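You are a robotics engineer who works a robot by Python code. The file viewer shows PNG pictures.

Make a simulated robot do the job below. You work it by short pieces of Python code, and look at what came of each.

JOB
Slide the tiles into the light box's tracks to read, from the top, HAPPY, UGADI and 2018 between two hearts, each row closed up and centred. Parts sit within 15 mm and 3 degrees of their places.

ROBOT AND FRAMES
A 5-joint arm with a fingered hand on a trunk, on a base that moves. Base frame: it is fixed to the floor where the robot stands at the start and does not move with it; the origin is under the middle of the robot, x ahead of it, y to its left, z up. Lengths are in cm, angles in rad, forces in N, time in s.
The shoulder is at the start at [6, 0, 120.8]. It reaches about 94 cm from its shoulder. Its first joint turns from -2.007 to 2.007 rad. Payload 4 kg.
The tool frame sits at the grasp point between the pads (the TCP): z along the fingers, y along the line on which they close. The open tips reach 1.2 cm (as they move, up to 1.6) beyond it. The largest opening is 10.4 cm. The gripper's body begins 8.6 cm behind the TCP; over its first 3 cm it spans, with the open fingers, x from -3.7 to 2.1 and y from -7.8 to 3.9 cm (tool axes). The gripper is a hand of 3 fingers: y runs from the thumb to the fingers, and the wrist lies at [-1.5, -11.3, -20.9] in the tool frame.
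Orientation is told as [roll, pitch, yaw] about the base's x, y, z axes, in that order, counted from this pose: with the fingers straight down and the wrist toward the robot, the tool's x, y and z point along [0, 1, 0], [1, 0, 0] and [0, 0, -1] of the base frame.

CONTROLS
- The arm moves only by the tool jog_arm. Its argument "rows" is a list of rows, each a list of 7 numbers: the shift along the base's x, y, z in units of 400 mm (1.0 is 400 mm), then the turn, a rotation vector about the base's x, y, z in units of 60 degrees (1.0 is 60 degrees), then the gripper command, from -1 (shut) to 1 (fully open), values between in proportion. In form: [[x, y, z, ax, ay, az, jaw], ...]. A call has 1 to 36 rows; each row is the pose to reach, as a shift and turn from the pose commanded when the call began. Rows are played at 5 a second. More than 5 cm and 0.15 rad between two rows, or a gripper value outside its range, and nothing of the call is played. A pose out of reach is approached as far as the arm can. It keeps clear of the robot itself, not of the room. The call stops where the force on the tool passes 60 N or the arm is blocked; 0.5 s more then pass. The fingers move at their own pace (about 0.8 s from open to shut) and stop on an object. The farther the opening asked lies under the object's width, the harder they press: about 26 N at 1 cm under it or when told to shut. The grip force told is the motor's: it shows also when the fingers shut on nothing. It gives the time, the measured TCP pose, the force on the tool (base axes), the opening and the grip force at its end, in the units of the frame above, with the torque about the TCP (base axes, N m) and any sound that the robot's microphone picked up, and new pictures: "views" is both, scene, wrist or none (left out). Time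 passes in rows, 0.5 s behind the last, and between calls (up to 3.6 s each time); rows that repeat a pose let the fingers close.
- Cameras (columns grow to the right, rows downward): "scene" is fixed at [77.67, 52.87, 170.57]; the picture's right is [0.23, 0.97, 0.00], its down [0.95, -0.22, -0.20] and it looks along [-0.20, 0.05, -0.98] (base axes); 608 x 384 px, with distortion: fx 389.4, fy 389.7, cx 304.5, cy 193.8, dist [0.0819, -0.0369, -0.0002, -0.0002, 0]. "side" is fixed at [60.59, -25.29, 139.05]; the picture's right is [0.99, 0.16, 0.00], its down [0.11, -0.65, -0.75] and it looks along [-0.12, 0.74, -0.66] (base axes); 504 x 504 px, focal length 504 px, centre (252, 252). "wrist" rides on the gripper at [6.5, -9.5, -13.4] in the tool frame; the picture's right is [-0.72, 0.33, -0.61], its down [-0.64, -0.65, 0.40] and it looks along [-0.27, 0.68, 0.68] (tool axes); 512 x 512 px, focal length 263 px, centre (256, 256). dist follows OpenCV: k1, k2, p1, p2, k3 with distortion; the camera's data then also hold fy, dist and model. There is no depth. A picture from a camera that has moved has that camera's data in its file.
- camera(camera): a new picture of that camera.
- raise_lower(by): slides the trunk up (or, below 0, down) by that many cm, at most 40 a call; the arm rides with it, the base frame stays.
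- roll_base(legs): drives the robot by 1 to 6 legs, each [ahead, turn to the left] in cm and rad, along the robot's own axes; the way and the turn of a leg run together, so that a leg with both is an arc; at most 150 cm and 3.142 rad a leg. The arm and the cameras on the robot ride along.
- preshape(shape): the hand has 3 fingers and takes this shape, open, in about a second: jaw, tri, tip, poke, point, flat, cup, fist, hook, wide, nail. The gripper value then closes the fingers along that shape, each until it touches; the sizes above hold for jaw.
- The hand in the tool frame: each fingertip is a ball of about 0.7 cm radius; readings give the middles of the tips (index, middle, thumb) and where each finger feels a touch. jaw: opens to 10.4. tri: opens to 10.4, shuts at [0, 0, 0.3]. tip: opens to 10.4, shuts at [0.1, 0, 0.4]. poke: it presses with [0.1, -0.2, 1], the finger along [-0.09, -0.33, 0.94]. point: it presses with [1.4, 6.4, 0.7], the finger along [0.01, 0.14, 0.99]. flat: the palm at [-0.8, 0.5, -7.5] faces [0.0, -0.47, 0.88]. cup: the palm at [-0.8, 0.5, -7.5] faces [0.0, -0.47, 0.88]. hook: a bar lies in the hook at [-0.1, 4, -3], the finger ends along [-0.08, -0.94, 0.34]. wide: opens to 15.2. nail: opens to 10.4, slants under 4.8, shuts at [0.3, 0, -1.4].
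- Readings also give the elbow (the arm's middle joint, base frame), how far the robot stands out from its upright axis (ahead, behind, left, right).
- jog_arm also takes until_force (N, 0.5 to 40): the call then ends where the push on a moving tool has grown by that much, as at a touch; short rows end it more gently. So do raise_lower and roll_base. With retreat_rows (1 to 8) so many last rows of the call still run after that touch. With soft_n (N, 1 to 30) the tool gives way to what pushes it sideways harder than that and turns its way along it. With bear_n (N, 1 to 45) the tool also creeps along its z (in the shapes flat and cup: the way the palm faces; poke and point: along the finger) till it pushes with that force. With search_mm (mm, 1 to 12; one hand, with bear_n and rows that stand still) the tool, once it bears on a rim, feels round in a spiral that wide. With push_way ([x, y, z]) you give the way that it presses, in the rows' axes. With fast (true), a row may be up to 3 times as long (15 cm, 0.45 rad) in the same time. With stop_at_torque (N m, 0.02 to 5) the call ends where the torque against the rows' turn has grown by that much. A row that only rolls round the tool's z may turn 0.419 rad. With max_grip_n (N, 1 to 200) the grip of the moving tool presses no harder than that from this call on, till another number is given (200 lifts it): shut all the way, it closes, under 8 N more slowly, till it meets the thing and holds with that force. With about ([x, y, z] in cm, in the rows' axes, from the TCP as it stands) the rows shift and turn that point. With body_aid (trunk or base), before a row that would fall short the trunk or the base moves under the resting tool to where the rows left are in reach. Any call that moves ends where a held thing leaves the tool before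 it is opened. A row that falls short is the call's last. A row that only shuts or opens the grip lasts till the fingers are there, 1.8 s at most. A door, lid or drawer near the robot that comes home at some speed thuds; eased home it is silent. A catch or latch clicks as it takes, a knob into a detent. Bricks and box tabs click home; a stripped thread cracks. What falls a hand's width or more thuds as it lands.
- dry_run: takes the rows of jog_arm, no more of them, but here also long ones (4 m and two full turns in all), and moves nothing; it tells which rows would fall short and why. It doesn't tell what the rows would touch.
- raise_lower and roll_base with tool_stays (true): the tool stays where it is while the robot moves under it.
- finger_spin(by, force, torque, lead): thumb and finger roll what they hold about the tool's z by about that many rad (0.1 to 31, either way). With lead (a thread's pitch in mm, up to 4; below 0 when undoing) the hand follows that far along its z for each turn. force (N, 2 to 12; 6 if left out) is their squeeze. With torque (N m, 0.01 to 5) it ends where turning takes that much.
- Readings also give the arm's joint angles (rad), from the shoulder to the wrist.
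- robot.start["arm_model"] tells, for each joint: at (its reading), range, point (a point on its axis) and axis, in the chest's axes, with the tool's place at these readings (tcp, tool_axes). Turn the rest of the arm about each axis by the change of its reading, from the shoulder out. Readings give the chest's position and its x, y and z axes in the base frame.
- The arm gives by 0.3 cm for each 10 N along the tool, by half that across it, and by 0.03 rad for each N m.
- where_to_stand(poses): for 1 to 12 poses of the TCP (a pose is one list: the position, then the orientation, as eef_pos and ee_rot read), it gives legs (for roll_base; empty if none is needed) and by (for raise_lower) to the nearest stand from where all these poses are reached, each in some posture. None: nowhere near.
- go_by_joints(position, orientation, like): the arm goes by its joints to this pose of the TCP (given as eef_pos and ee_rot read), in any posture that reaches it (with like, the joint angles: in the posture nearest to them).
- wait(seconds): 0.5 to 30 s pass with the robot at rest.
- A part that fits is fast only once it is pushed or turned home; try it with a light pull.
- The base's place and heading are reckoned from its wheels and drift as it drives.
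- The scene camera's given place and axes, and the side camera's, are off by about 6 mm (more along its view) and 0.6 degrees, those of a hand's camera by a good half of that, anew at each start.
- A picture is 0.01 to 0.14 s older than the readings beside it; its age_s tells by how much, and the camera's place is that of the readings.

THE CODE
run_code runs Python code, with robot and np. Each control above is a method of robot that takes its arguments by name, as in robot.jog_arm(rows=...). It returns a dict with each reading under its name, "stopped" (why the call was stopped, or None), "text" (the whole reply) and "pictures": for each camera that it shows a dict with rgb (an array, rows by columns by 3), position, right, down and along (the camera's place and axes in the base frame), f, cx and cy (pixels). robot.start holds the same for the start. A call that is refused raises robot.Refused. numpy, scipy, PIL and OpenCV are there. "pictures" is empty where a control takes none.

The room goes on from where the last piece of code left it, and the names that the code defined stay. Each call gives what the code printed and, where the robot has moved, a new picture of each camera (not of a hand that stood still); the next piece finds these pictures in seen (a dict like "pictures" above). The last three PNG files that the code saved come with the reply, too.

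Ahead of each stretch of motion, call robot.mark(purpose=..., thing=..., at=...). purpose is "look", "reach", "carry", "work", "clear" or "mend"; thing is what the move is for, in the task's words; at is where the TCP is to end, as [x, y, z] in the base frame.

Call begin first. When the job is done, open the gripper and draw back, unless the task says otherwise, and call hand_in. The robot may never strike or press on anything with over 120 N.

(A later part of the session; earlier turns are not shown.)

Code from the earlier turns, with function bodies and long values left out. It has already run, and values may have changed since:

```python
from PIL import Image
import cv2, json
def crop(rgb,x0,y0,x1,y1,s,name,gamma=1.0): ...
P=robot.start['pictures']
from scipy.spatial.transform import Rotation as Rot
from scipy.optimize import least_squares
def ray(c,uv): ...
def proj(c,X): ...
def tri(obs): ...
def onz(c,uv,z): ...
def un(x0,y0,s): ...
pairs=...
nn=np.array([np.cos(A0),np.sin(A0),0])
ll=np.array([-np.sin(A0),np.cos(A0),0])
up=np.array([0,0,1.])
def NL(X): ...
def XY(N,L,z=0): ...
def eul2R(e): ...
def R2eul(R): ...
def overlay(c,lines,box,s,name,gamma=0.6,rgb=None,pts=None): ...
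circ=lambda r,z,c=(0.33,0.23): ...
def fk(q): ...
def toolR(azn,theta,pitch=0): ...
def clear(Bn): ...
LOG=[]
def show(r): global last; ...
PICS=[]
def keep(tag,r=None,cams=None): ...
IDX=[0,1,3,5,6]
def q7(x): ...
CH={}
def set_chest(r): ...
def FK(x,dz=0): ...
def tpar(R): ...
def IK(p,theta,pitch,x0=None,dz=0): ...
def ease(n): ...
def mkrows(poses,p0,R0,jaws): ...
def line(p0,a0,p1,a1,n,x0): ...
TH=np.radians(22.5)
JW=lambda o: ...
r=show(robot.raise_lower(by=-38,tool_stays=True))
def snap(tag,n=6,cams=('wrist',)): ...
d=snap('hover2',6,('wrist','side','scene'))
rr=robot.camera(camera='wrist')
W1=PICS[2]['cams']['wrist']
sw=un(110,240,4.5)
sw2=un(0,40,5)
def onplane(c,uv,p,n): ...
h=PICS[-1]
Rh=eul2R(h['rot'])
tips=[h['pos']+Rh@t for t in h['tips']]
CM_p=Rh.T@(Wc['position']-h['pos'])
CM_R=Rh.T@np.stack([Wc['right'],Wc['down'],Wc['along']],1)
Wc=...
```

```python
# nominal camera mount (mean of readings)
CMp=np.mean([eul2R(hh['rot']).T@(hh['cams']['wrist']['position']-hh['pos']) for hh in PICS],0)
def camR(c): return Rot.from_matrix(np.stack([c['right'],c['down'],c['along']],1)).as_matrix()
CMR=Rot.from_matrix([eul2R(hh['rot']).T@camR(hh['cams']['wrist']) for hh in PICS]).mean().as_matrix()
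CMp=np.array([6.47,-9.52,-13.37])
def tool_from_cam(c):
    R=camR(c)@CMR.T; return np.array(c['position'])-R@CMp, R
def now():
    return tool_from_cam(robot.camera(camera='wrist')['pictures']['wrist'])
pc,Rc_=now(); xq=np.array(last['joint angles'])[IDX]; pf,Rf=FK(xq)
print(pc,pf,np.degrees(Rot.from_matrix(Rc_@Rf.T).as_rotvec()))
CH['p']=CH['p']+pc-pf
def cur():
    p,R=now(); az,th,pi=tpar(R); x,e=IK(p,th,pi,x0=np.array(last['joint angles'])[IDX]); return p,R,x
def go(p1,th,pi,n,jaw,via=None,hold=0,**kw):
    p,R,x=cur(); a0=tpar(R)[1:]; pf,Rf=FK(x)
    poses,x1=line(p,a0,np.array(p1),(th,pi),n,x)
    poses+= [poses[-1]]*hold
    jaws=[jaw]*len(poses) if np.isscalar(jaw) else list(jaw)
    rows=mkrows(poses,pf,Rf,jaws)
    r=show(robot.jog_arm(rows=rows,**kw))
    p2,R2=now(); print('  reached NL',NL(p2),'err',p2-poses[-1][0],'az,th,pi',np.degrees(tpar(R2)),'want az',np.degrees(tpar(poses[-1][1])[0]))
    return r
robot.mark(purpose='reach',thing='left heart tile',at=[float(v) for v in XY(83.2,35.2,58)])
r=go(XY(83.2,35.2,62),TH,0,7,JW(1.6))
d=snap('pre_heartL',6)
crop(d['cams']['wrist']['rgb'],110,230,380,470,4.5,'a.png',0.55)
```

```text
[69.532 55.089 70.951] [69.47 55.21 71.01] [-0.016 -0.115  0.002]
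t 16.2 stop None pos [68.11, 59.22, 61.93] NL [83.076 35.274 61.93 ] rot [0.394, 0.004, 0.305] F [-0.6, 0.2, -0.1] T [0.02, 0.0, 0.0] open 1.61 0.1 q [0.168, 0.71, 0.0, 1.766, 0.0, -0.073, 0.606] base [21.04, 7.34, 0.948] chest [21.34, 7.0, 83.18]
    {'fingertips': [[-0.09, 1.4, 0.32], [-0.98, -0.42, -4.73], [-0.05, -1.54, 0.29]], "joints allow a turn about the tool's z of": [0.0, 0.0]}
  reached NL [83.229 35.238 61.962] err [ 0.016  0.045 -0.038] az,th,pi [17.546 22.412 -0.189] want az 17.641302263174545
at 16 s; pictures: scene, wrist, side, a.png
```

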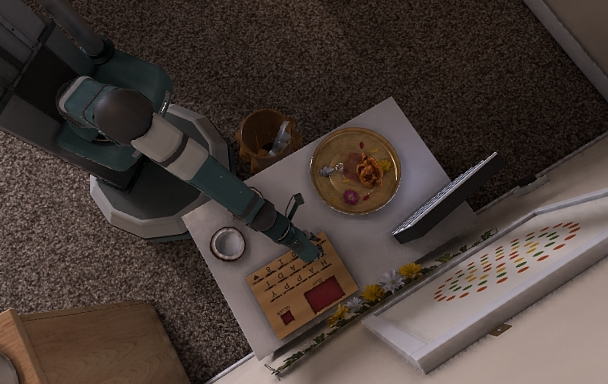

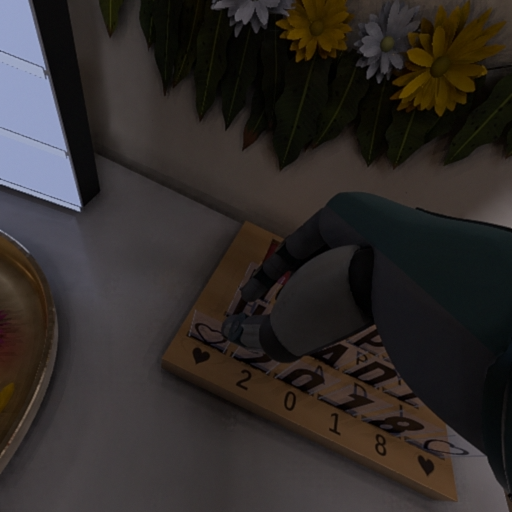

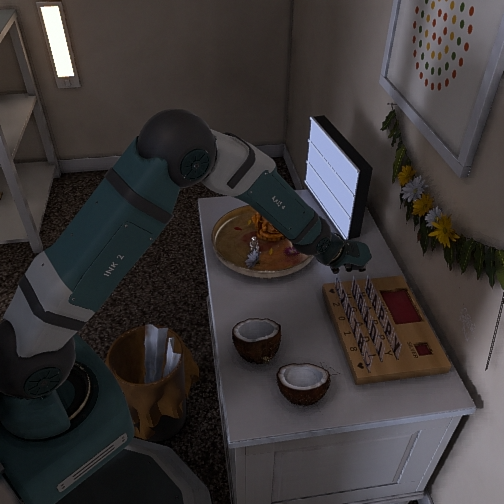

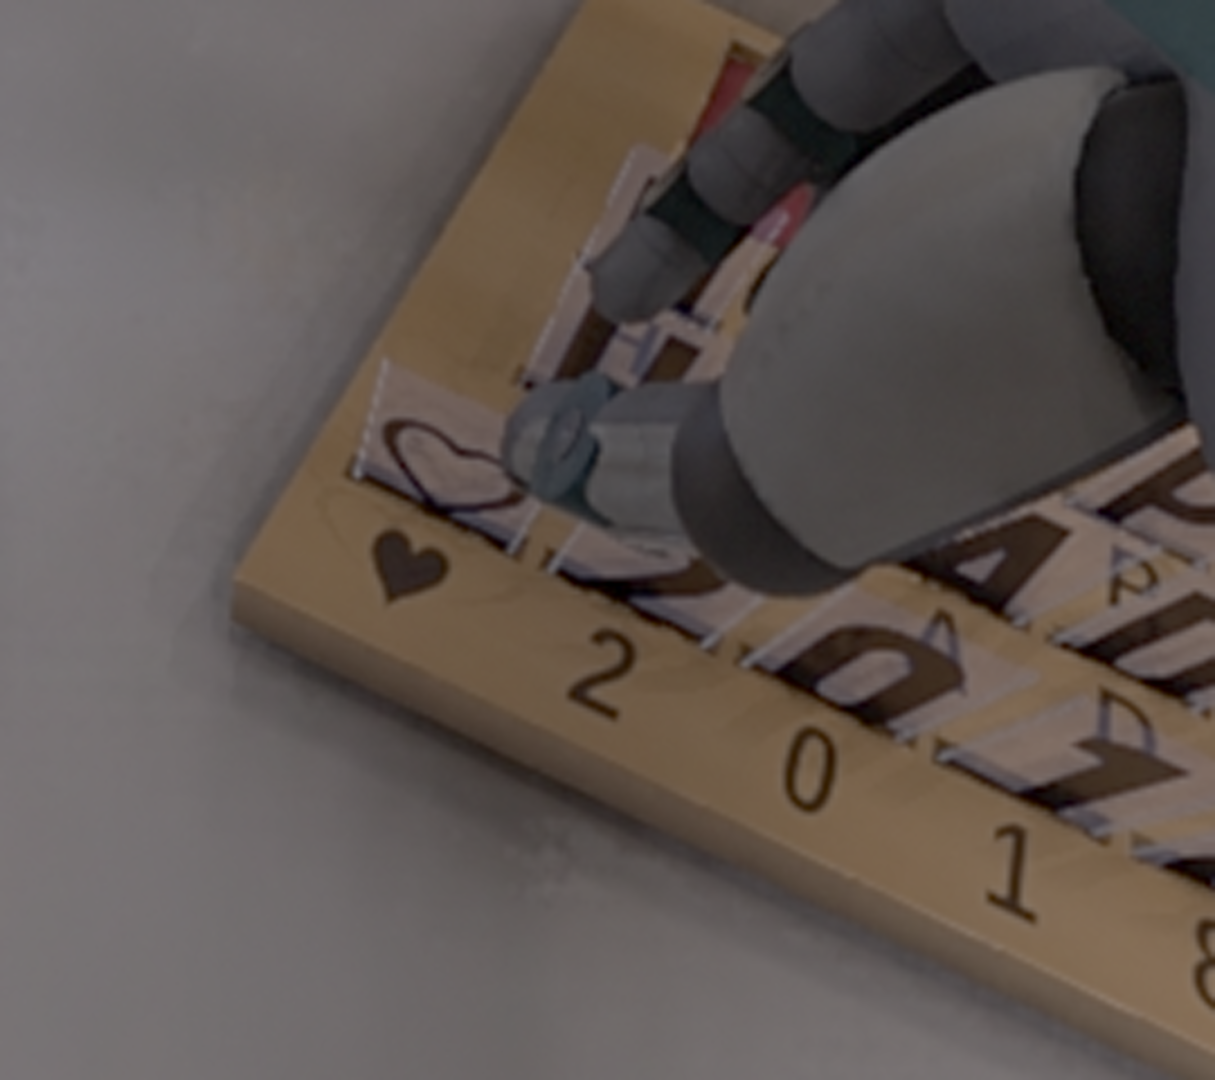

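```python
from scipy import ndimage as ndi
def rect(c,o,ex,ey,w,h,res,rgb=None):
    gx,gy=np.meshgrid((np.arange(int(w/res))+.5)*res,(np.arange(int(h/res))+.5)*res)
    X=o+gx[...,None]*ex+gy[...,None]*ey
    q=proj(c,X.reshape(-1,3)).reshape(gx.shape+(2,))-0.5
    im=(c['rgb'] if rgb is None else rgb).astype(np.float32)
    return cv2.remap(im,q[...,0].astype(np.float32),q[...,1].astype(np.float32),cv2.INTER_CUBIC)
def sv(a,name,g=0.55,norm=False):
    a=np.clip(a/255.,0,1)**g
    if norm: a=(a-a.min())/(a.max()-a.min())
    Image.fromarray((a*255).astype(np.uint8)).save(name)
V={'stand':PICS[1]['cams']['wrist'],'hov':PICS[3]['cams']['wrist'],'pre':PICS[4]['cams']['wrist'],'scene':P['scene'],'side':P['side']}
ims=[rect(V[k],XY(92,42,53.5),-ll,-nn,33,14,0.04) for k in ('stand','hov','pre')]
sv(np.vstack(ims),'a.png')
crop(V['stand']['rgb'],110,100,270,280,6,'b.png',0.6)
crop(V['pre']['rgb'],0,0,130,230,5,'c.png',0.7)
```

```text
at 16 s; pictures: a.png, b.png, c.png
```

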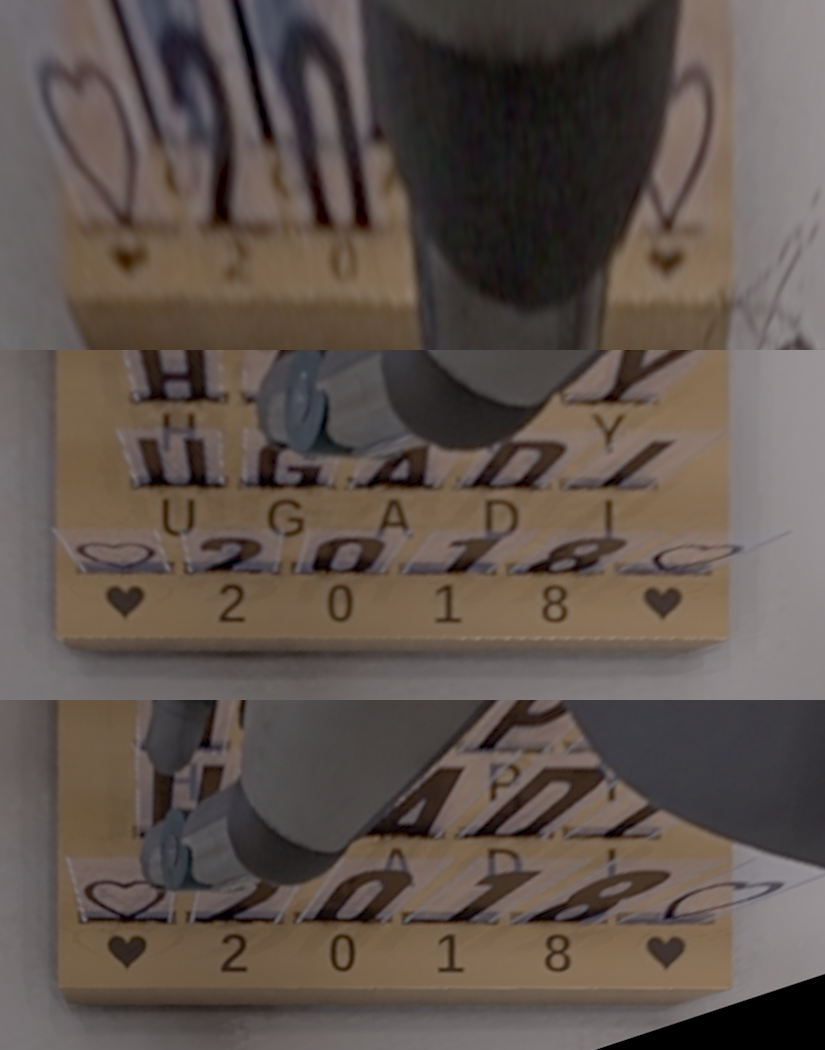

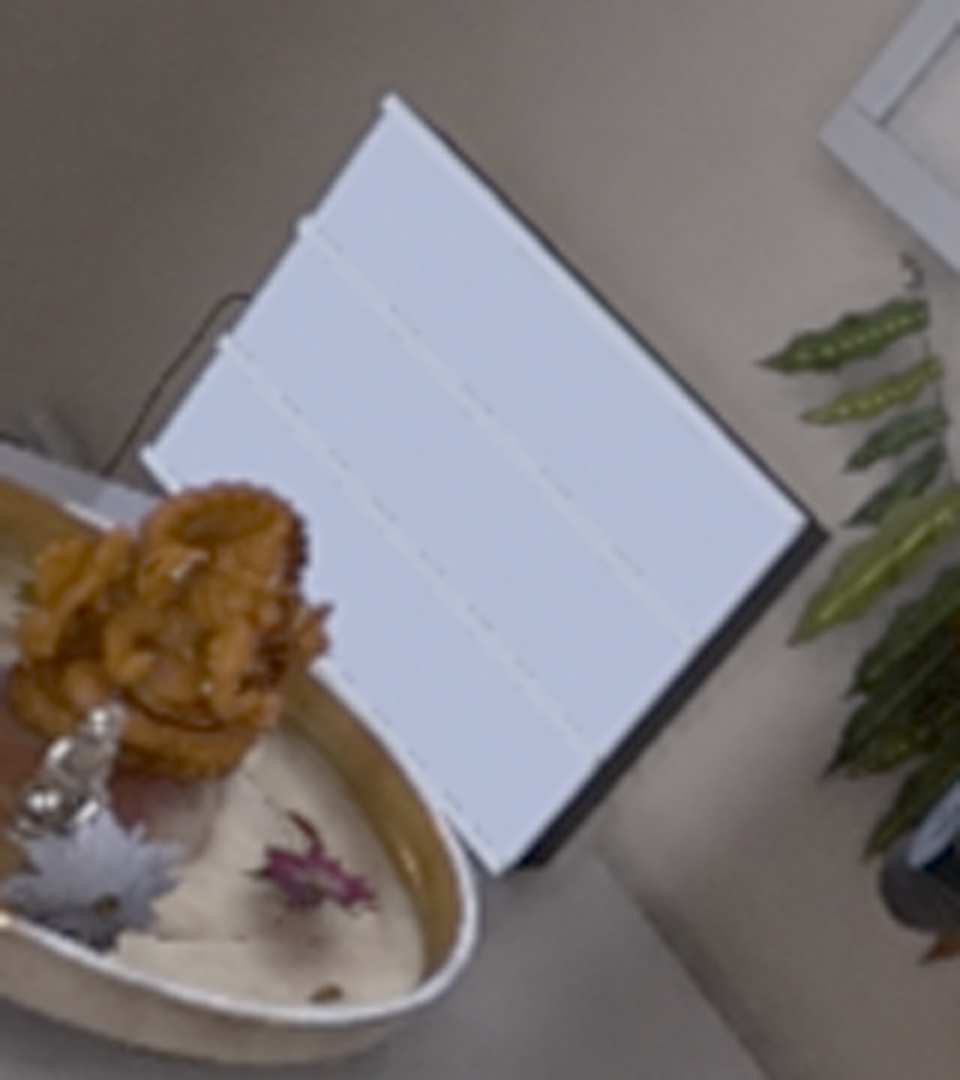

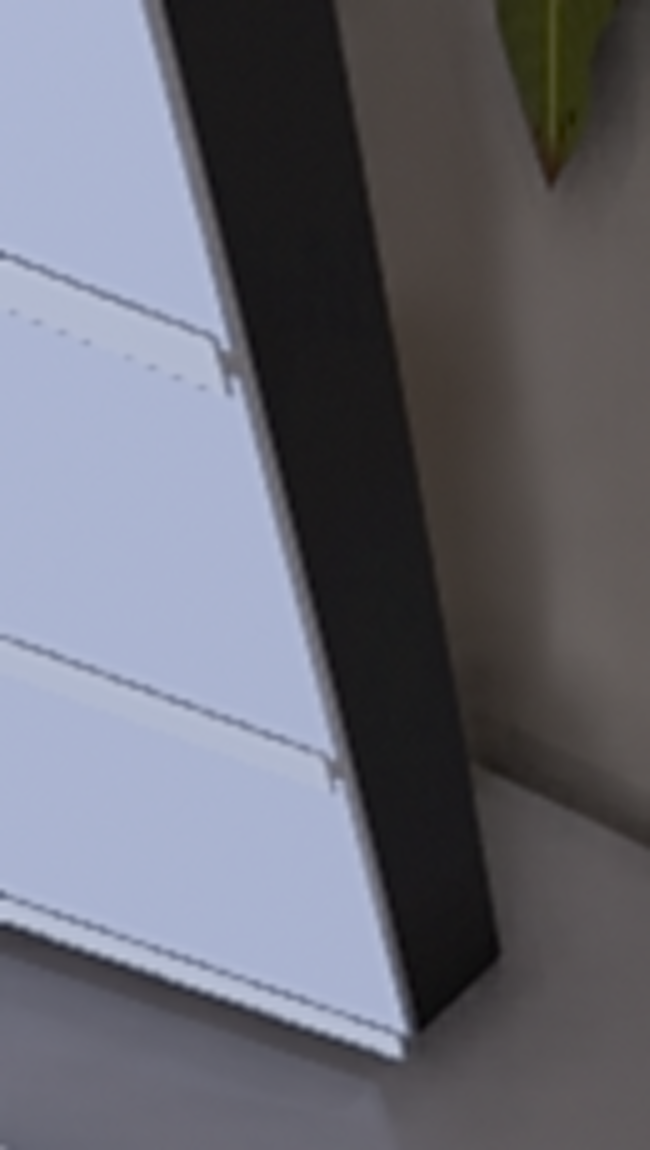

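```python
def centroid(c,N,L,z=53.5,hw=1.1,hn=0.95):
    for it in range(3):
        o=XY(N+hn,L+hw,z); a=rect(c,o,-ll,-nn,2*hw,2*hn,0.02)[...,0]
        bg=np.percentile(a,75); w=np.clip((bg-a)/bg-0.12,0,None)
        gy,gx=np.mgrid[:a.shape[0],:a.shape[1]]
        L2=L+hw-((gx+.5)*w).sum()/w.sum()*0.02; N2=N+hn-((gy+.5)*w).sum()/w.sum()*0.02
        N,L=N2,L2
    return proj(c,XY(N,L,z))[0],(N,L)
OBS=[]
labs={'hL':37.0,'2':32.7,'0':28.4,'1':24.1,'8':19.8,'hR':15.5}
for k in ('hov','pre','stand'):
    for nm,L in labs.items():
        if k=='stand' and nm in('1','8','2','0'): continue
        uv,nl=centroid(V[k],81.85 if k!='stand' else 81.55,L,hn=0.9 if k!='stand' else 0.85); print(k,nm,np.round(nl,3)); OBS.append((k,nm,uv,0.12 if k!='stand' else 0.3))
sb2=un(110,100,6); sp2=un(0,0,5); sp=un(110,230,4.5); sh=un(125,270,8)
OBS+=[('stand','TNF',sb2(808,520),.5),('stand','TFF',sb2(390,92),.5),('stand','BNF',sb2(497,876),.5),('stand','BFF',sb2(140,455),.5),('stand','BNB',sb2(546,864),.6),('stand','TNB',sb2(829,537),.6),
('pre','BNF',sp2(403,1060),.3),('pre','BNB',sp2(499,956),.3),('hov','BNF',sw2(268,1050),.5),('hov','BNB',sw2(353,946),.5),
('pre','bFL',sp(233,577),.4),('hov','bFL',sw(55,602),.6),('pre','hTL',sp(385,359),.3),('hov','hTL',sh(141,536),.3),('pre','hBL',sp(359,474),.3),('hov','hBL',sh(155,675),.3),('pre','hBR',sp(513,550),.3),('hov','hBR',sh(382,762),.3)]
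for nm,k in [('hL','heartL'),('hR','heartR'),('8','8'),('2','2')]+[(k,k) for k in ('TNF','TFF','BNF','BFF','BNB','TNB','bFL','bFR','bBR','bBL')]:
    OBS+=[('scene',nm,pairs[k][0],.6),('side',nm,pairs[k][1],.6)]
def adj(c,dv):
    R=camR(c); c2=dict(c); R2=R@Rot.from_rotvec(dv[3:]).as_matrix()
    c2['position']=np.array(c['position'])+R@dv[:3]; c2['right'],c2['down'],c2['along']=R2.T; return c2
def runBA(OBS,V,extra=None):
    names=sorted({o[1] for o in OBS}); X0=np.array([tri([(V[k],uv) for k,n,uv,s in OBS if n==nm])[0] for nm in names])
    def cams(x): return {k:adj(c,x[0:6] if k=='scene' else x[6:12] if k=='side' else x[12:18]) for k,c in V.items()}
    def f(x):
        C=cams(x); X=x[18:].reshape(-1,3); r=[]
        for k,n,uv,s in OBS: r+=list((proj(C[k],X[names.index(n)])[0]-uv)/s)
        r+=list(x[:12]/np.tile([.6,.6,1,.0105,.0105,.0105],2))+list(x[12:18]/[.25,.25,.45,.005,.005,.005])
        if extra: r+=list(extra(x,C,dict(zip(names,X))))
        return np.array(r)
    s=least_squares(f,np.r_[np.zeros(18),X0.ravel()],loss='soft_l1',f_scale=2)
    cov=np.linalg.inv(s.jac.T@s.jac)
    print('rms',np.sqrt(np.mean(s.fun**2)),'scene',s.x[:6],'side',s.x[6:12],'\nwrist',s.x[12:18],'sd',np.sqrt(np.diag(cov))[12:18])
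    return s.x,dict(zip(names,s.x[18:].reshape(-1,3))),s
def tipres(x,C,X):
    # index tip ball centre in the hand camera (hover picture), and tips in fixed cameras
    p,R=tool_from_cam(V['hov']); ti=p+R@np.array([0.0,1.68,0.40]); tt=p+R@np.array([0.0,-1.75,0.28])
    r=list((proj(C['hov'],ti)[0]-np.array([200+260/5,180+552/5]))/1.0)
    r+=list((proj(C['scene'],ti)[0]-np.array([255+620/12,205+578/12]))/1.0)+list((proj(C['scene'],tt)[0]-np.array([255+547/12,205+445/12]))/1.0)
    r+=list((proj(C['side'],tt)[0]-np.array([320+305/12,200+635/12]))/1.0)
    r+=[(X[a][2]-X['hL'][2])/0.02 for a in ('2','0','1','8','hR','hBL','hBR','bFL')]
    return r
xb,XP,s=runBA(OBS,V,tipres)
for k,v in XP.items(): print(k,NL(v))
```

```text
hov hL [82.032 36.991]
hov 2 [81.907 32.699]
hov 0 [81.933 28.383]
hov 1 [81.814 24.092]
hov 8 [81.902 19.796]
hov hR [81.977 15.486]
pre hL [82.055 36.907]
pre 2 [81.871 32.613]
pre 0 [81.931 28.299]
pre 1 [81.809 23.983]
pre 8 [81.94  19.662]
pre hR [82.005 15.359]
stand hL [81.717 36.863]
stand hR [81.603 15.355]
rms 0.6752358840886573 scene [ 0.119 -0.69  -0.492  0.01   0.005 -0.003] side [ 0.342 -0.296  0.333 -0.004  0.007 -0.003] 
wrist [ 0.088  0.036  0.459 -0.001  0.001 -0.002] sd [0.063 0.076 0.145 0.002 0.001 0.002]
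0 [82.161 28.22  53.418]
1 [82.044 23.949 53.423]
2 [82.108 32.495 53.416]
8 [82.159 19.675 53.431]
BFF [87.64  86.964 50.872]
BNB [96.455 58.197 50.693]
BNF [92.253 57.374 50.604]
TFF [87.574 86.772 72.935]
TNB [96.29  58.232 72.557]
TNF [92.25  56.93  73.043]
bBL [100.716  39.467  53.326]
bBR [100.787  12.834  53.142]
bFL [80.743 39.441 53.418]
bFR [80.75  12.808 53.191]
hBL [83.398 38.401 53.422]
hBR [83.409 35.018 53.419]
hL [82.261 36.75  53.421]
hR [82.24  15.382 53.415]
hTL [83.333 38.477 58.369]
at 16 s; pictures: none, as the robot has not moved
```

```python
MOUNT=xb[12:18].copy(); DSC=xb[0:6].copy(); DSI=xb[6:12].copy()
PIN=np.array([0,-0.05,0.33])
def tcp_for(g,th=TH,pi=0):
    x,e=IK(g,th,pi,x0=np.array(last['joint angles'])[IDX]); return g-FK(x)[1]@PIN
g=XY(83.37,35.03+0.65,58.37-1.1)
r=go(tcp_for(g),TH,0,7,JW(1.6),max_grip_n=8)
d=snap('at_heartL',4)
crop(d['cams']['wrist']['rgb'],150,230,330,410,6,'a.png',0.55)
```

```text
t 17.9 stop None pos [68.12, 59.44, 57.56] NL [83.154 35.481 57.56 ] rot [0.394, 0.004, 0.307] F [-0.2, 0.2, -0.5] T [-0.01, -0.03, -0.02] open 1.61 0.0 q [0.166, 0.812, 0.0, 1.74, 0.0, -0.148, 0.607] base [21.04, 7.34, 0.948] chest [21.35, 7.01, 83.18]
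    {'fingertips': [[-0.09, 1.4, 0.32], [-0.98, -0.42, -4.73], [-0.05, -1.54, 0.29]], "joints allow a turn about the tool's z of": [0.0, 0.0]}
  reached NL [83.205 35.337 57.494] err [-0.138 -0.273 -0.081] az,th,pi [17.64  22.392 -0.362] want az 17.83493736351956
at 18 s; pictures: scene, wrist, side, a.png
```

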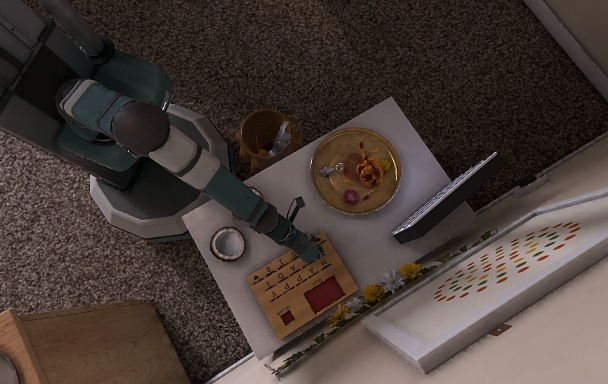

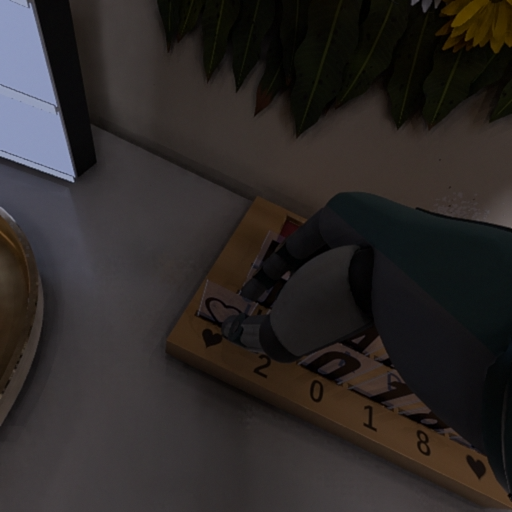

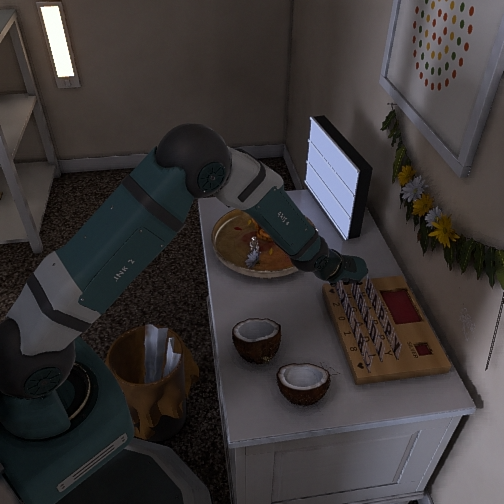

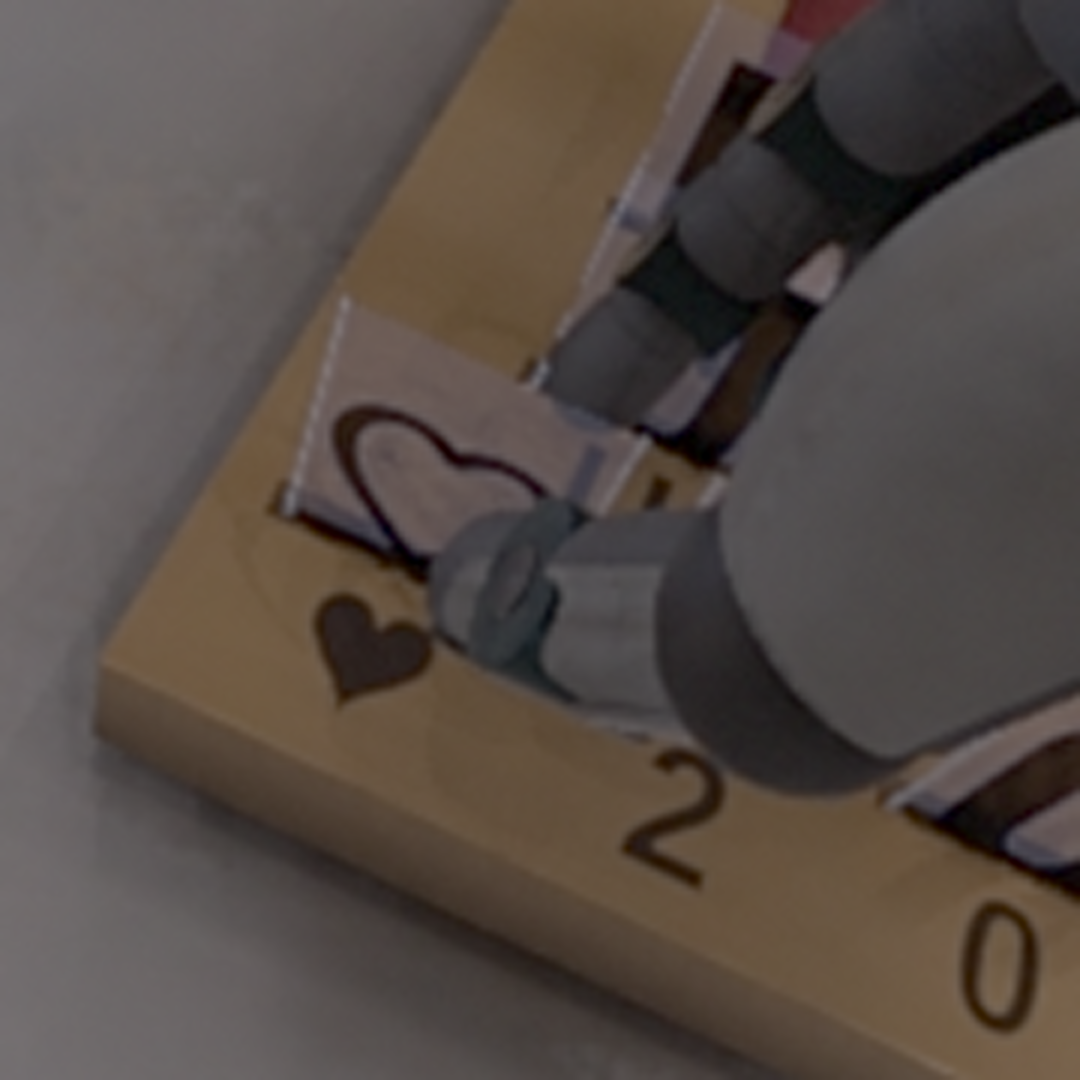

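```python
for hh in PICS[2:]:
    c=hh['cams']['wrist']; p,R=tool_from_cam(c); pf,Rf=FK(hh['q'][IDX])
    print(hh['tag'],'cam',NL(p),'fk',NL(pf),'eef',NL(hh['pos']),'rot cam-fk',np.degrees(Rot.from_matrix(R@Rf.T).as_rotvec()),'eef-fk',np.degrees(Rot.from_matrix(eul2R(hh['rot'])@Rf.T).as_rotvec()))
c=adj(PICS[-1]['cams']['wrist'],MOUNT)
for nm in labs:
    X=NL(XP[nm]); uv,nl=centroid(c,X[0]-0.1,X[1],53.42,hn=0.9); print(nm,np.array(nl)-X[:2])
for i in range(3): print(robot.camera(camera='wrist')['pictures']['wrist']['position'])
print(NL(tcp_for(g)))
```

```text
hover1 cam [83.117 30.906 70.928] fk [83.136 30.902 33.167] eef [82.996 30.821 70.97 ] rot cam-fk [-0.039  0.081  0.093] eef-fk [ 0.029 -0.045  0.033]
hover2 cam [83.152 30.906 70.951] fk [83.152 30.906 70.951] eef [83.131 31.04  71.01 ] rot cam-fk [-0.016 -0.115  0.002] eef-fk [-0.082 -0.073  0.033]
pre_heartL cam [83.229 35.238 61.962] fk [83.227 35.254 61.981] eef [83.076 35.274 61.93 ] rot cam-fk [-0.132 -0.034  0.017] eef-fk [ 0.01   0.053 -0.055]
at_heartL cam [83.205 35.337 57.494] fk [83.351 35.463 57.495] eef [83.154 35.481 57.56 ] rot cam-fk [-0.191  0.056  0.039] eef-fk [ 0.023 -0.015 -0.012]
hL [ 0.047 -0.349]
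2 [ 0.753 -0.34 ]
0 [-0.135 -0.114]
1 [-0.139 -0.138]
8 [-0.141 -0.127]
hR [-0.124 -0.134]
[58.96 57.31 72.38]
[58.96 57.31 72.38]
[58.96 57.31 72.38]
[83.42  35.554 57.575]
at 18 s; pictures: none, as the robot has not moved
```

```python
def pose_of(r,q=None):
    Rc=Rot.from_matrix(np.array(r['chest axes']).T).as_matrix(); p,R=fk(r['joint angles'] if q is None else q)
    return np.array(r['chest position'])+Rc@p, Rc@R
for r in [robot.start]+LOG:
    p,R=pose_of(r); print(r['time'],R.T@(np.array(r['eef_pos'])-p),np.degrees(Rot.from_matrix(R.T@eul2R(r['ee_rot'])).as_rotvec()),r['chest axes'][0],r['chest axes'][2],r['chest position'])
for hh,r in zip(PICS,[robot.start,LOG[0],LOG[2],LOG[3],LOG[4],LOG[5]]):
    p,R=pose_of(r); c=hh['cams']['wrist']; hh['pose']=(p,R); hh['r']=r
    print(R.T@(c['position']-p),np.degrees(Rot.from_matrix(CMR.T@R.T@camR(c)).as_rotvec()))
```

```text
0.0 [-0.095  0.042  0.168] [ 0.11  -0.06   0.063] [1.0, 0.0, 0.0] [0.0, 0.0001, 1.0] [-0.12, 0.08, 120.81]
3.6 [0.168 0.107 0.033] [-0.02   0.024  0.018] [0.5848, 0.8112, -0.0003] [0.0001, 0.0003, 1.0] [21.34, 6.97, 120.84]
4.5 [0.173 0.091 0.025] [-0.001  0.106 -0.024] [0.5847, 0.8113, 0.0] [-0.0001, 0.0001, 1.0] [21.31, 6.94, 120.84]
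8.2 [ 0.017 -0.072  0.002] [-0.032  0.012 -0.049] [0.5847, 0.8112, 0.0] [0.0, 0.0, 1.0] [21.32, 6.93, 120.84]
14.4 [ 0.131 -0.014  0.133] [-0.035 -0.098 -0.05 ] [0.5847, 0.8112, -0.0001] [0.0, 0.0001, 1.0] [21.35, 7.01, 83.18]
16.2 [-0.015 -0.12   0.199] [0.026 0.021 0.07 ] [0.5847, 0.8112, 0.0] [0.0, 0.0, 1.0] [21.34, 7.0, 83.18]
17.9 [ 0.025 -0.179  0.084] [-0.024  0.018  0.003] [0.5847, 0.8112, -0.0001] [0.0, 0.0001, 1.0] [21.35, 7.01, 83.18]
[  6.393  -9.498 -13.2  ] [-0.08   0.06  -0.053]
[  6.561  -9.605 -13.348] [0.014 0.004 0.066]
[  6.553  -9.455 -13.311] [-0.062 -0.083 -0.082]
[  6.459  -9.532 -13.211] [ 0.083  0.074 -0.032]
[  6.466  -9.484 -13.201] [-0.05   0.078 -0.108]
[  6.377  -9.619 -13.281] [-0.143  0.036 -0.14 ]
at 18 s; pictures: none, as the robot has not moved
```

```python
CMp=np.array([6.47,-9.53,-13.26])
def wcam(pose,rgb=None,mount=None):
    p,R=pose; Rc=R@CMR
    c={'position':p+R@CMp,'right':Rc[:,0],'down':Rc[:,1],'along':Rc[:,2],'f':262.8,'cx':256.,'cy':256.,'rgb':rgb}
    return c if mount is None else adj(c,mount)
def tool_from_cam(c):
    R=camR(c)@CMR.T; return np.array(c['position'])-R@CMp, R
for k,i in (('stand',1),('hov',3),('pre',4),('at',5)): V[k]=wcam(PICS[i]['pose'],PICS[i]['cams']['wrist']['rgb'])
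c=adj(V['at'],MOUNT)
for nm in ('0','1','8','hR'):
    X=NL(XP[nm]); uv,nl=centroid(c,X[0]-0.1,X[1],53.42,hn=0.9); OBS.append(('at',nm,uv,0.12))
s6=un(150,230,6)
OBS+=[('at','hTL',s6(346,295),.3),('at','hBL',s6(290,512),.3),('at','bFL',s6(101,659),.4)]
PINB=np.array([0.03,-0.02,0.09])
def tipres(x,C,X):
    p,R=PICS[3]['pose']; ti=p+R@(np.array([0.0,1.68,0.40])+PINB); tt=p+R@(np.array([0.0,-1.75,0.28])+PINB)
    r=list((proj(C['hov'],ti)[0]-np.array([200+260/5,180+552/5]))/1.0)
    r+=list((proj(C['scene'],ti)[0]-np.array([255+620/12,205+578/12]))/1.0)+list((proj(C['scene'],tt)[0]-np.array([255+547/12,205+445/12]))/1.0)
    r+=list((proj(C['side'],tt)[0]-np.array([320+305/12,200+635/12]))/1.0)
    r+=[(X[a][2]-X['hL'][2])/0.02 for a in ('2','0','1','8','hR','hBL','hBR','bFL')]
    return r
xb,XP,s=runBA(OBS,V,tipres)
for k,v in XP.items(): print(k,NL(v))
MOUNT=xb[12:18].copy(); DSC=xb[0:6].copy(); DSI=xb[6:12].copy()
PIN=np.array([-0.04,-0.07,0.40])
p,R=pose_of(last); print('pinch',NL(p+R@PIN), 'TR corner',NL(onplane(adj(V['at'],MOUNT),s6(647,435),XP['hTL'],nn)))
```

```text
rms 0.6301109409303501 scene [ 0.105 -0.731 -0.799  0.011  0.005 -0.004] side [ 0.319 -0.227  0.243 -0.003  0.007 -0.004] 
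wrist [ 0.071  0.012  0.23   0.002  0.002 -0.004] sd [0.062 0.065 0.118 0.001 0.001 0.002]
0 [82.091 28.26  53.596]
1 [81.972 23.976 53.605]
2 [82.031 32.546 53.592]
8 [82.093 19.701 53.601]
BFF [87.536 87.105 51.006]
BNB [96.335 58.297 51.011]
BNF [92.158 57.496 50.869]
TFF [87.454 86.959 73.066]
TNB [96.204 58.344 72.731]
TNF [92.161 57.036 73.209]
bBL [100.648  39.555  53.512]
bBR [100.742  12.9    53.324]
bFL [80.661 39.478 53.595]
bFR [80.7   12.839 53.364]
hBL [83.309 38.449 53.598]
hBR [83.333 35.078 53.595]
hL [82.179 36.813 53.597]
hR [82.185 15.404 53.591]
hTL [83.193 38.499 58.674]
pinch [83.262 35.542 57.243] TR corner [83.193 35.078 58.77 ]
at 18 s; pictures: none, as the robot has not moved
```

```python
def sync():
    CH['R']=Rot.from_matrix(np.array(last['chest axes']).T).as_matrix(); CH['p']=np.array(last['chest position'])
def cur():
    sync(); x=np.array(last['joint angles'])[IDX]; p,R=FK(x); return p,R,x
def rep(want=None):
    p,R=pose_of(last); s=f"  pinch NL {NL(p+R@PIN)} az,th,pi {np.degrees(tpar(R))}"
    if want is not None: s+=f" err {NL(p-want[0])}"
    print(s)
def go(p1,th,pi,n,jaw,hold=0,**kw):
    p,R,x=cur(); a0=tpar(R)[1:]
    poses,x1=line(p,a0,np.array(p1),(th,pi),n,x)
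    poses+= [poses[-1]]*hold
    jaws=[jaw]*len(poses) if np.isscalar(jaw) else list(jaw)
    r=show(robot.jog_arm(rows=mkrows(poses,p,R,jaws),**kw)); rep(poses[-1]); return r
def snap(tag,n=6,cams=('wrist',)):
    out={}
    for c in cams:
        acc=[robot.camera(camera=c)['pictures'][c] for i in range(n)]
        d=dict(acc[-1]); d['rgb']=np.mean([a['rgb'].astype(np.float32) for a in acc],0); out[c]=d
    h=keep(tag,cams=out); h['pose']=pose_of(last); h['r']=LOG[-1]
    if 'wrist' in out: h['w']=wcam(h['pose'],out['wrist']['rgb'],MOUNT)
    return h
sync()
r=go(tcp_for(XY(83.27,35.68,57.4)),TH,0,2,[JW(1.2),JW(.8),-1,-1,-1],hold=3,max_grip_n=8)
d=snap('grip_heartL',4)
crop(d['w']['rgb'],150,230,330,410,6,'a.png',0.55)
```

```text
t 19.8 stop None pos [68.18, 59.55, 57.69] NL [83.245 35.567 57.69 ] rot [0.388, -0.002, 0.315] F [-0.9, 0.1, -0.3] T [0.0, -0.04, -0.02] open 0.0 8.2 q [0.164, 0.81, 0.0, 1.74, 0.0, -0.148, 0.599] base [21.04, 7.34, 0.948] chest [21.35, 7.01, 83.18]
    {'mean force': [-0.05, -0.15, 0.2], 'fingertips': [[0.18, 0.61, 0.4], [-0.9, -0.32, -5.17], [-0.03, -0.52, 0.33]], 'touch': [[0.2, 0.29, 0.45], None, [0.04, 0.08, 0.27]], "joints allow a turn about the tool's z of": [0.0, 0.0]}
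  pinch NL [83.234 35.651 57.353] az,th,pi [18.055 22.334 -0.009] err [-0.035 -0.028 -0.046]
at 20 s; pictures: scene, wrist, side, a.png
```

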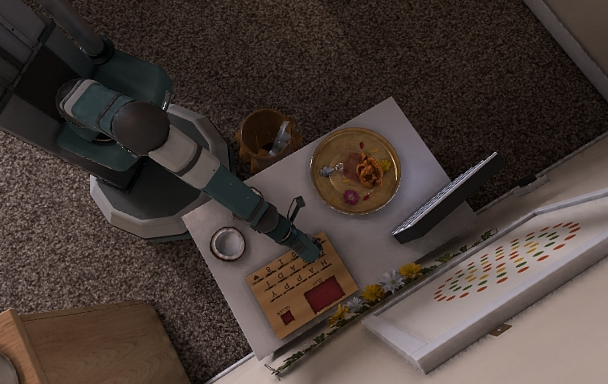

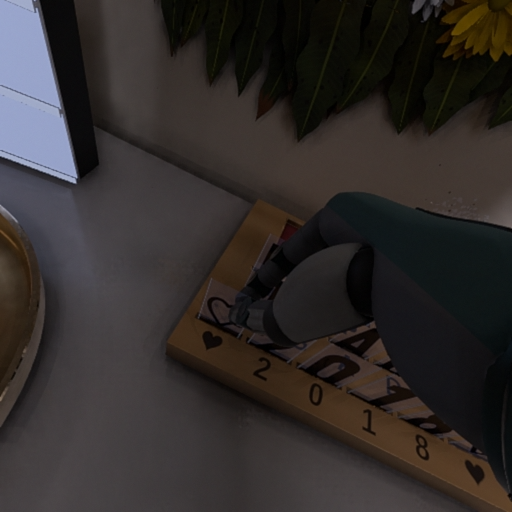

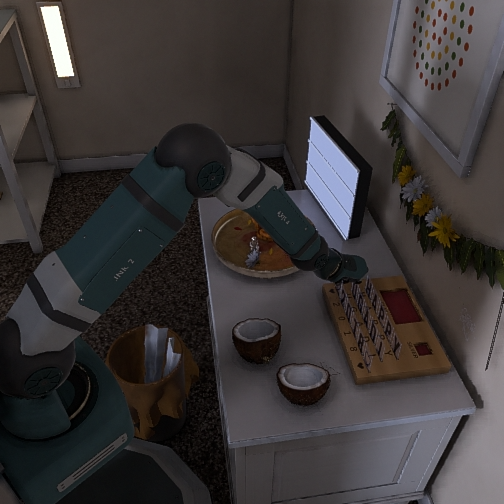

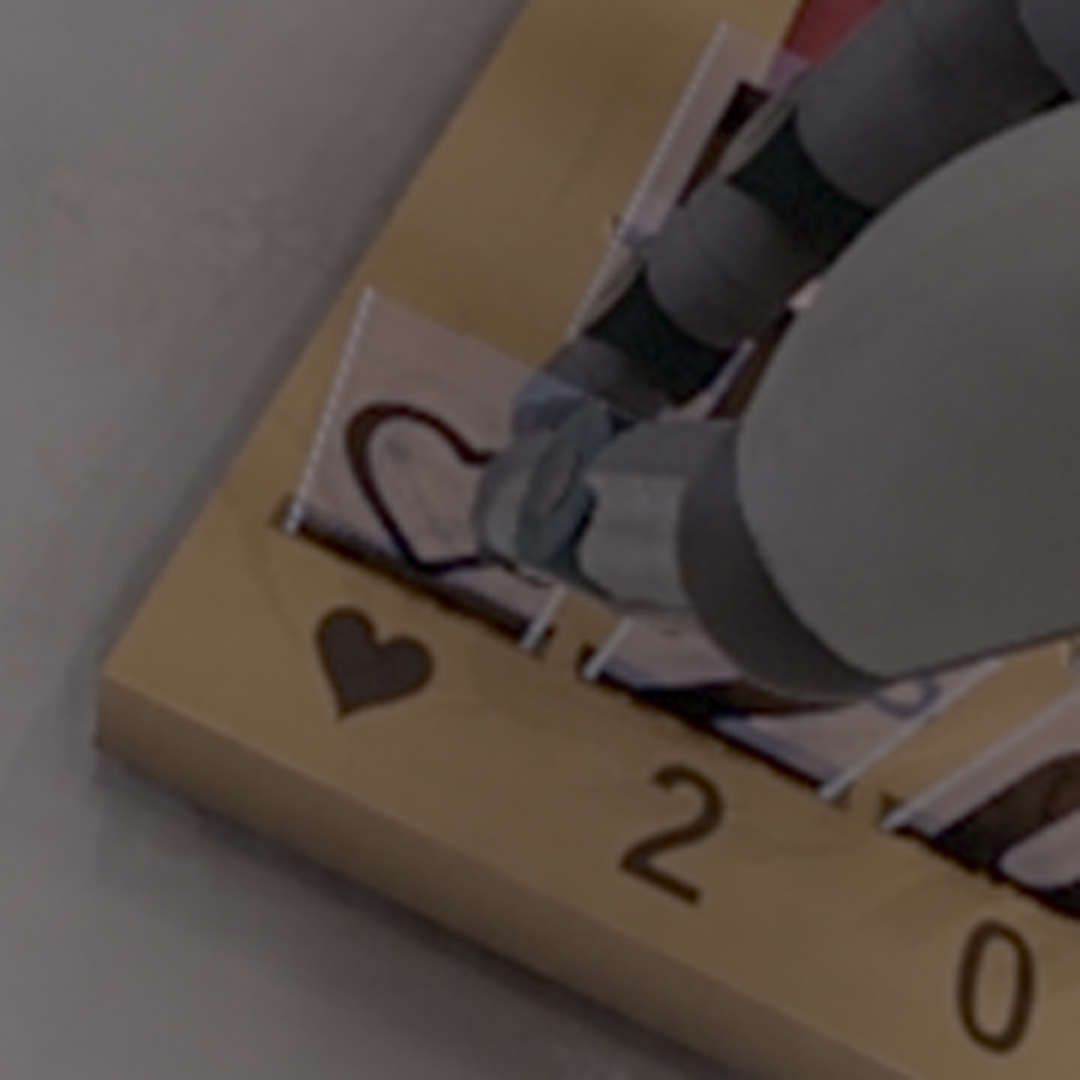

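```python
robot.mark(purpose='carry',thing='left heart tile',at=[float(v) for v in XY(92.8,53,57)])
p,R,x=cur()
r=go(p+np.array([0,0,3.2]),TH,0,6,-1)
d=snap('lift_heartL',6,('wrist','side'))
crop(d['w']['rgb'],150,230,330,410,6,'a.png',0.55)
crop(d['cams']['side']['rgb'],300,230,390,320,10,'b.png',0.55)
```

```text
t 21.6 stop None pos [68.25, 59.69, 60.83] NL [83.355 35.678 60.83 ] rot [0.397, -0.01, 0.315] F [-0.5, 0.3, -0.1] T [-0.02, 0.0, 0.02] open 0.0 8.0 q [0.164, 0.74, 0.0, 1.756, 0.0, -0.103, 0.602] base [21.04, 7.34, 0.948] chest [21.35, 7.01, 83.18]
    {'fingertips': [[0.18, 0.61, 0.4], [-0.92, -0.18, -5.86], [0.02, -0.5, 0.23]], 'touch': [[0.16, 0.22, 0.27], None, [0.07, 0.09, 0.26]], "joints allow a turn about the tool's z of": [0.0, 0.0]}
  pinch NL [83.329 35.706 60.613] az,th,pi [17.927 22.671  0.399] err [0.091 0.053 0.06 ]
at 22 s; pictures: scene, wrist, side, a.png, b.png
```

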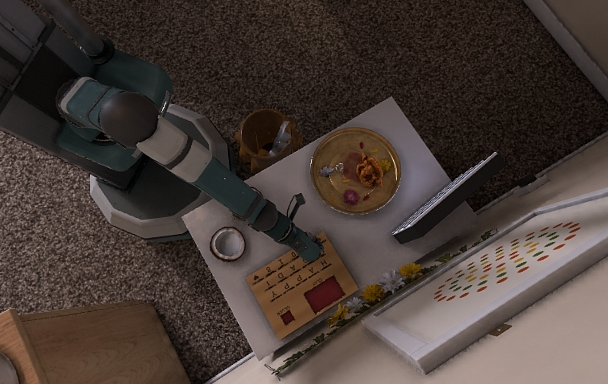

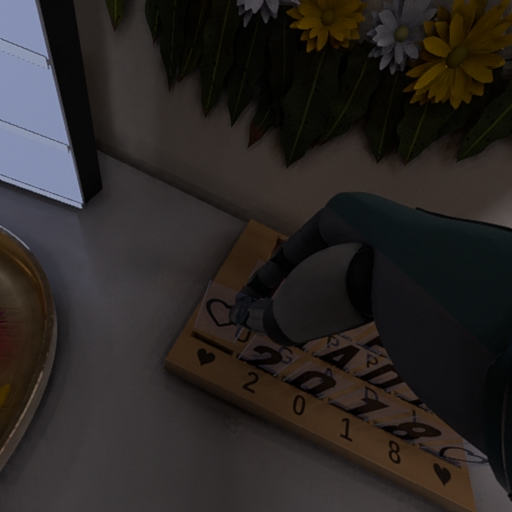

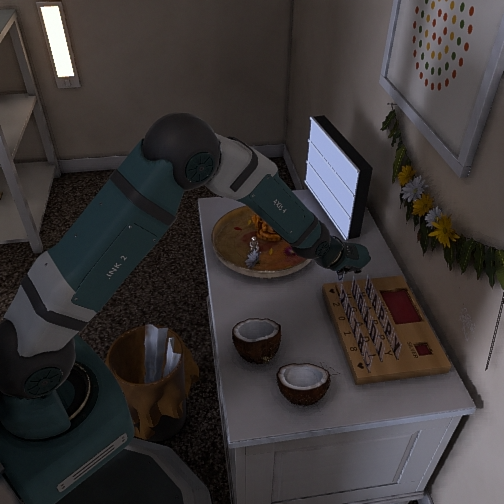

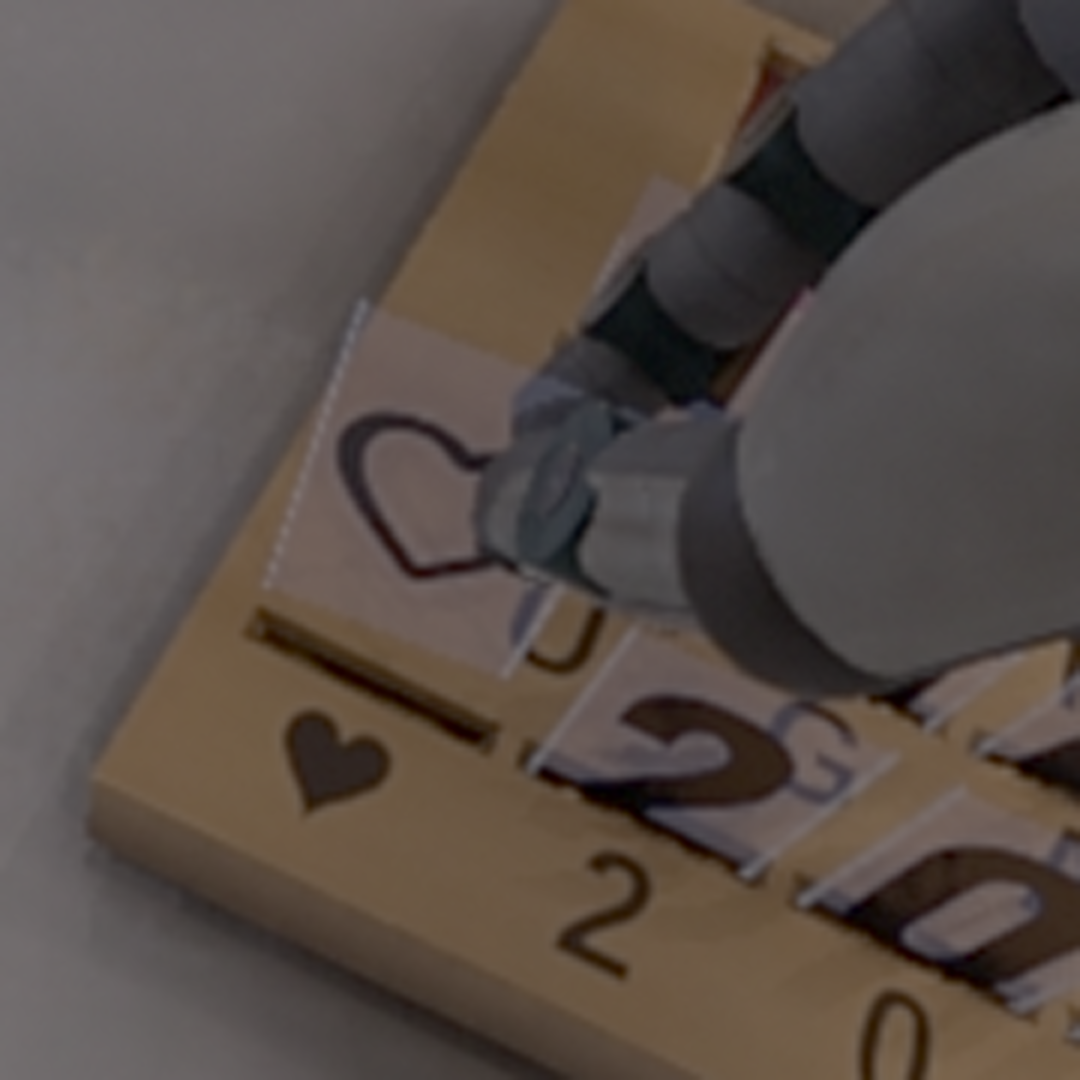

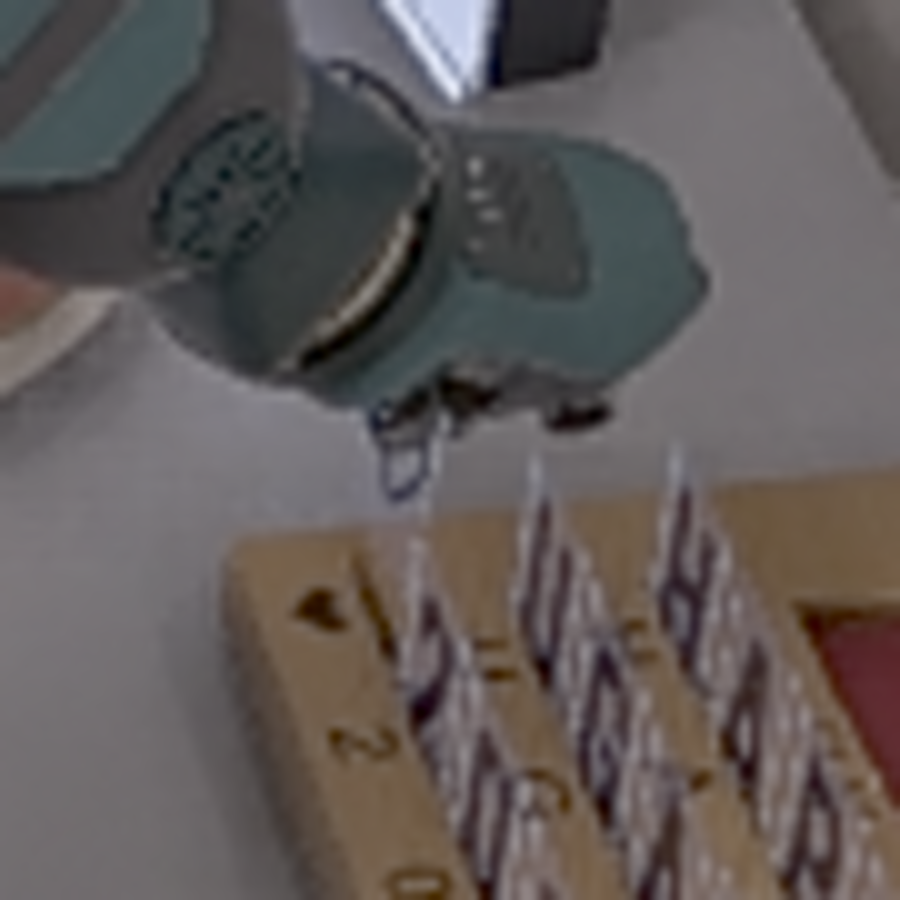

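```python
bl=XP['BFF']+XP['TFF']-XP['BNF']-XP['TNF']; bl[2]=0; bl/=np.linalg.norm(bl); bn=np.array([bl[1],-bl[0],0]); print(np.degrees(np.arctan2(bn[1],bn[0])))
c=adj(V['pre'],MOUNT)
for uv in [(218,340),(231,395),(328,758),(335,790),(403,1038),(403,1060)]:
    print(uv,NL(onplane(c,sp2(*uv),XP['BNF'],bn)),NL(onplane(c,sp2(*uv),XP['BNF'],bl)))
d=PICS[-1]; c=d['w']; p,R=d['pose']
obs=[s6(362,298),s6(266,587),s6(507,674)]
def tile_corners(x,w,h):
    # tile frame in tool frame: a=left, b=normal, c=up ; x = rotvec(3), grip offsets (from right edge, from top), plane offset
    R0=toolR(0,TH).T@np.array([[0,1,0],[1,0,0],[0,0,1.]]).T
    return R0
for hgt in (6.3,6.5,6.7):
    def f(x):
        Rw=Rot.from_rotvec(x[:3]).as_matrix(); l_=Rw@ll; n_=Rw@nn; u_=Rw@up
        g=p+R@np.array([0.1,0.03,0.42]); TR=g-x[3]*l_+x[4]*u_+x[5]*n_
        C=[TR+3.4*l_,TR+3.4*l_-hgt*u_,TR-hgt*u_]
        return np.r_[(proj(c,C)-obs).ravel()/0.3,x[5]/0.02]
    s=least_squares(f,[0,0,0,.6,1.3,0]); print(hgt,np.degrees(NL(s.x[:3])),s.x[3:],s.fun)
```

```text
26.90753338199659
(218, 340) [92.165 57.453 65.996] [92.209 57.504 65.971]
(231, 395) [92.162 57.476 65.217] [92.182 57.5   65.204]
(328, 758) [92.169 57.429 58.842] [92.237 57.508 58.776]
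(335, 790) [92.164 57.458 58.128] [92.204 57.503 58.088]
(403, 1038) [92.178 57.372 51.598] [92.305 57.519 51.424]
(403, 1060) [92.155 57.518 50.829] [92.132 57.492 50.86 ]
6.3 [0.835 2.828 6.897] [0.747 1.479 0.006] [-0.068  0.242 -1.187 -0.717  1.226  0.637  0.283]
6.5 [0.844 1.855 6.944] [0.75  1.524 0.003] [-0.039  0.138 -0.684 -0.413  0.705  0.37   0.165]
6.7 [0.851 0.948 6.993] [0.754 1.569 0.001] [-0.011  0.039 -0.193 -0.116  0.198  0.105  0.047]
at 22 s; pictures: none, as the robot has not moved
```

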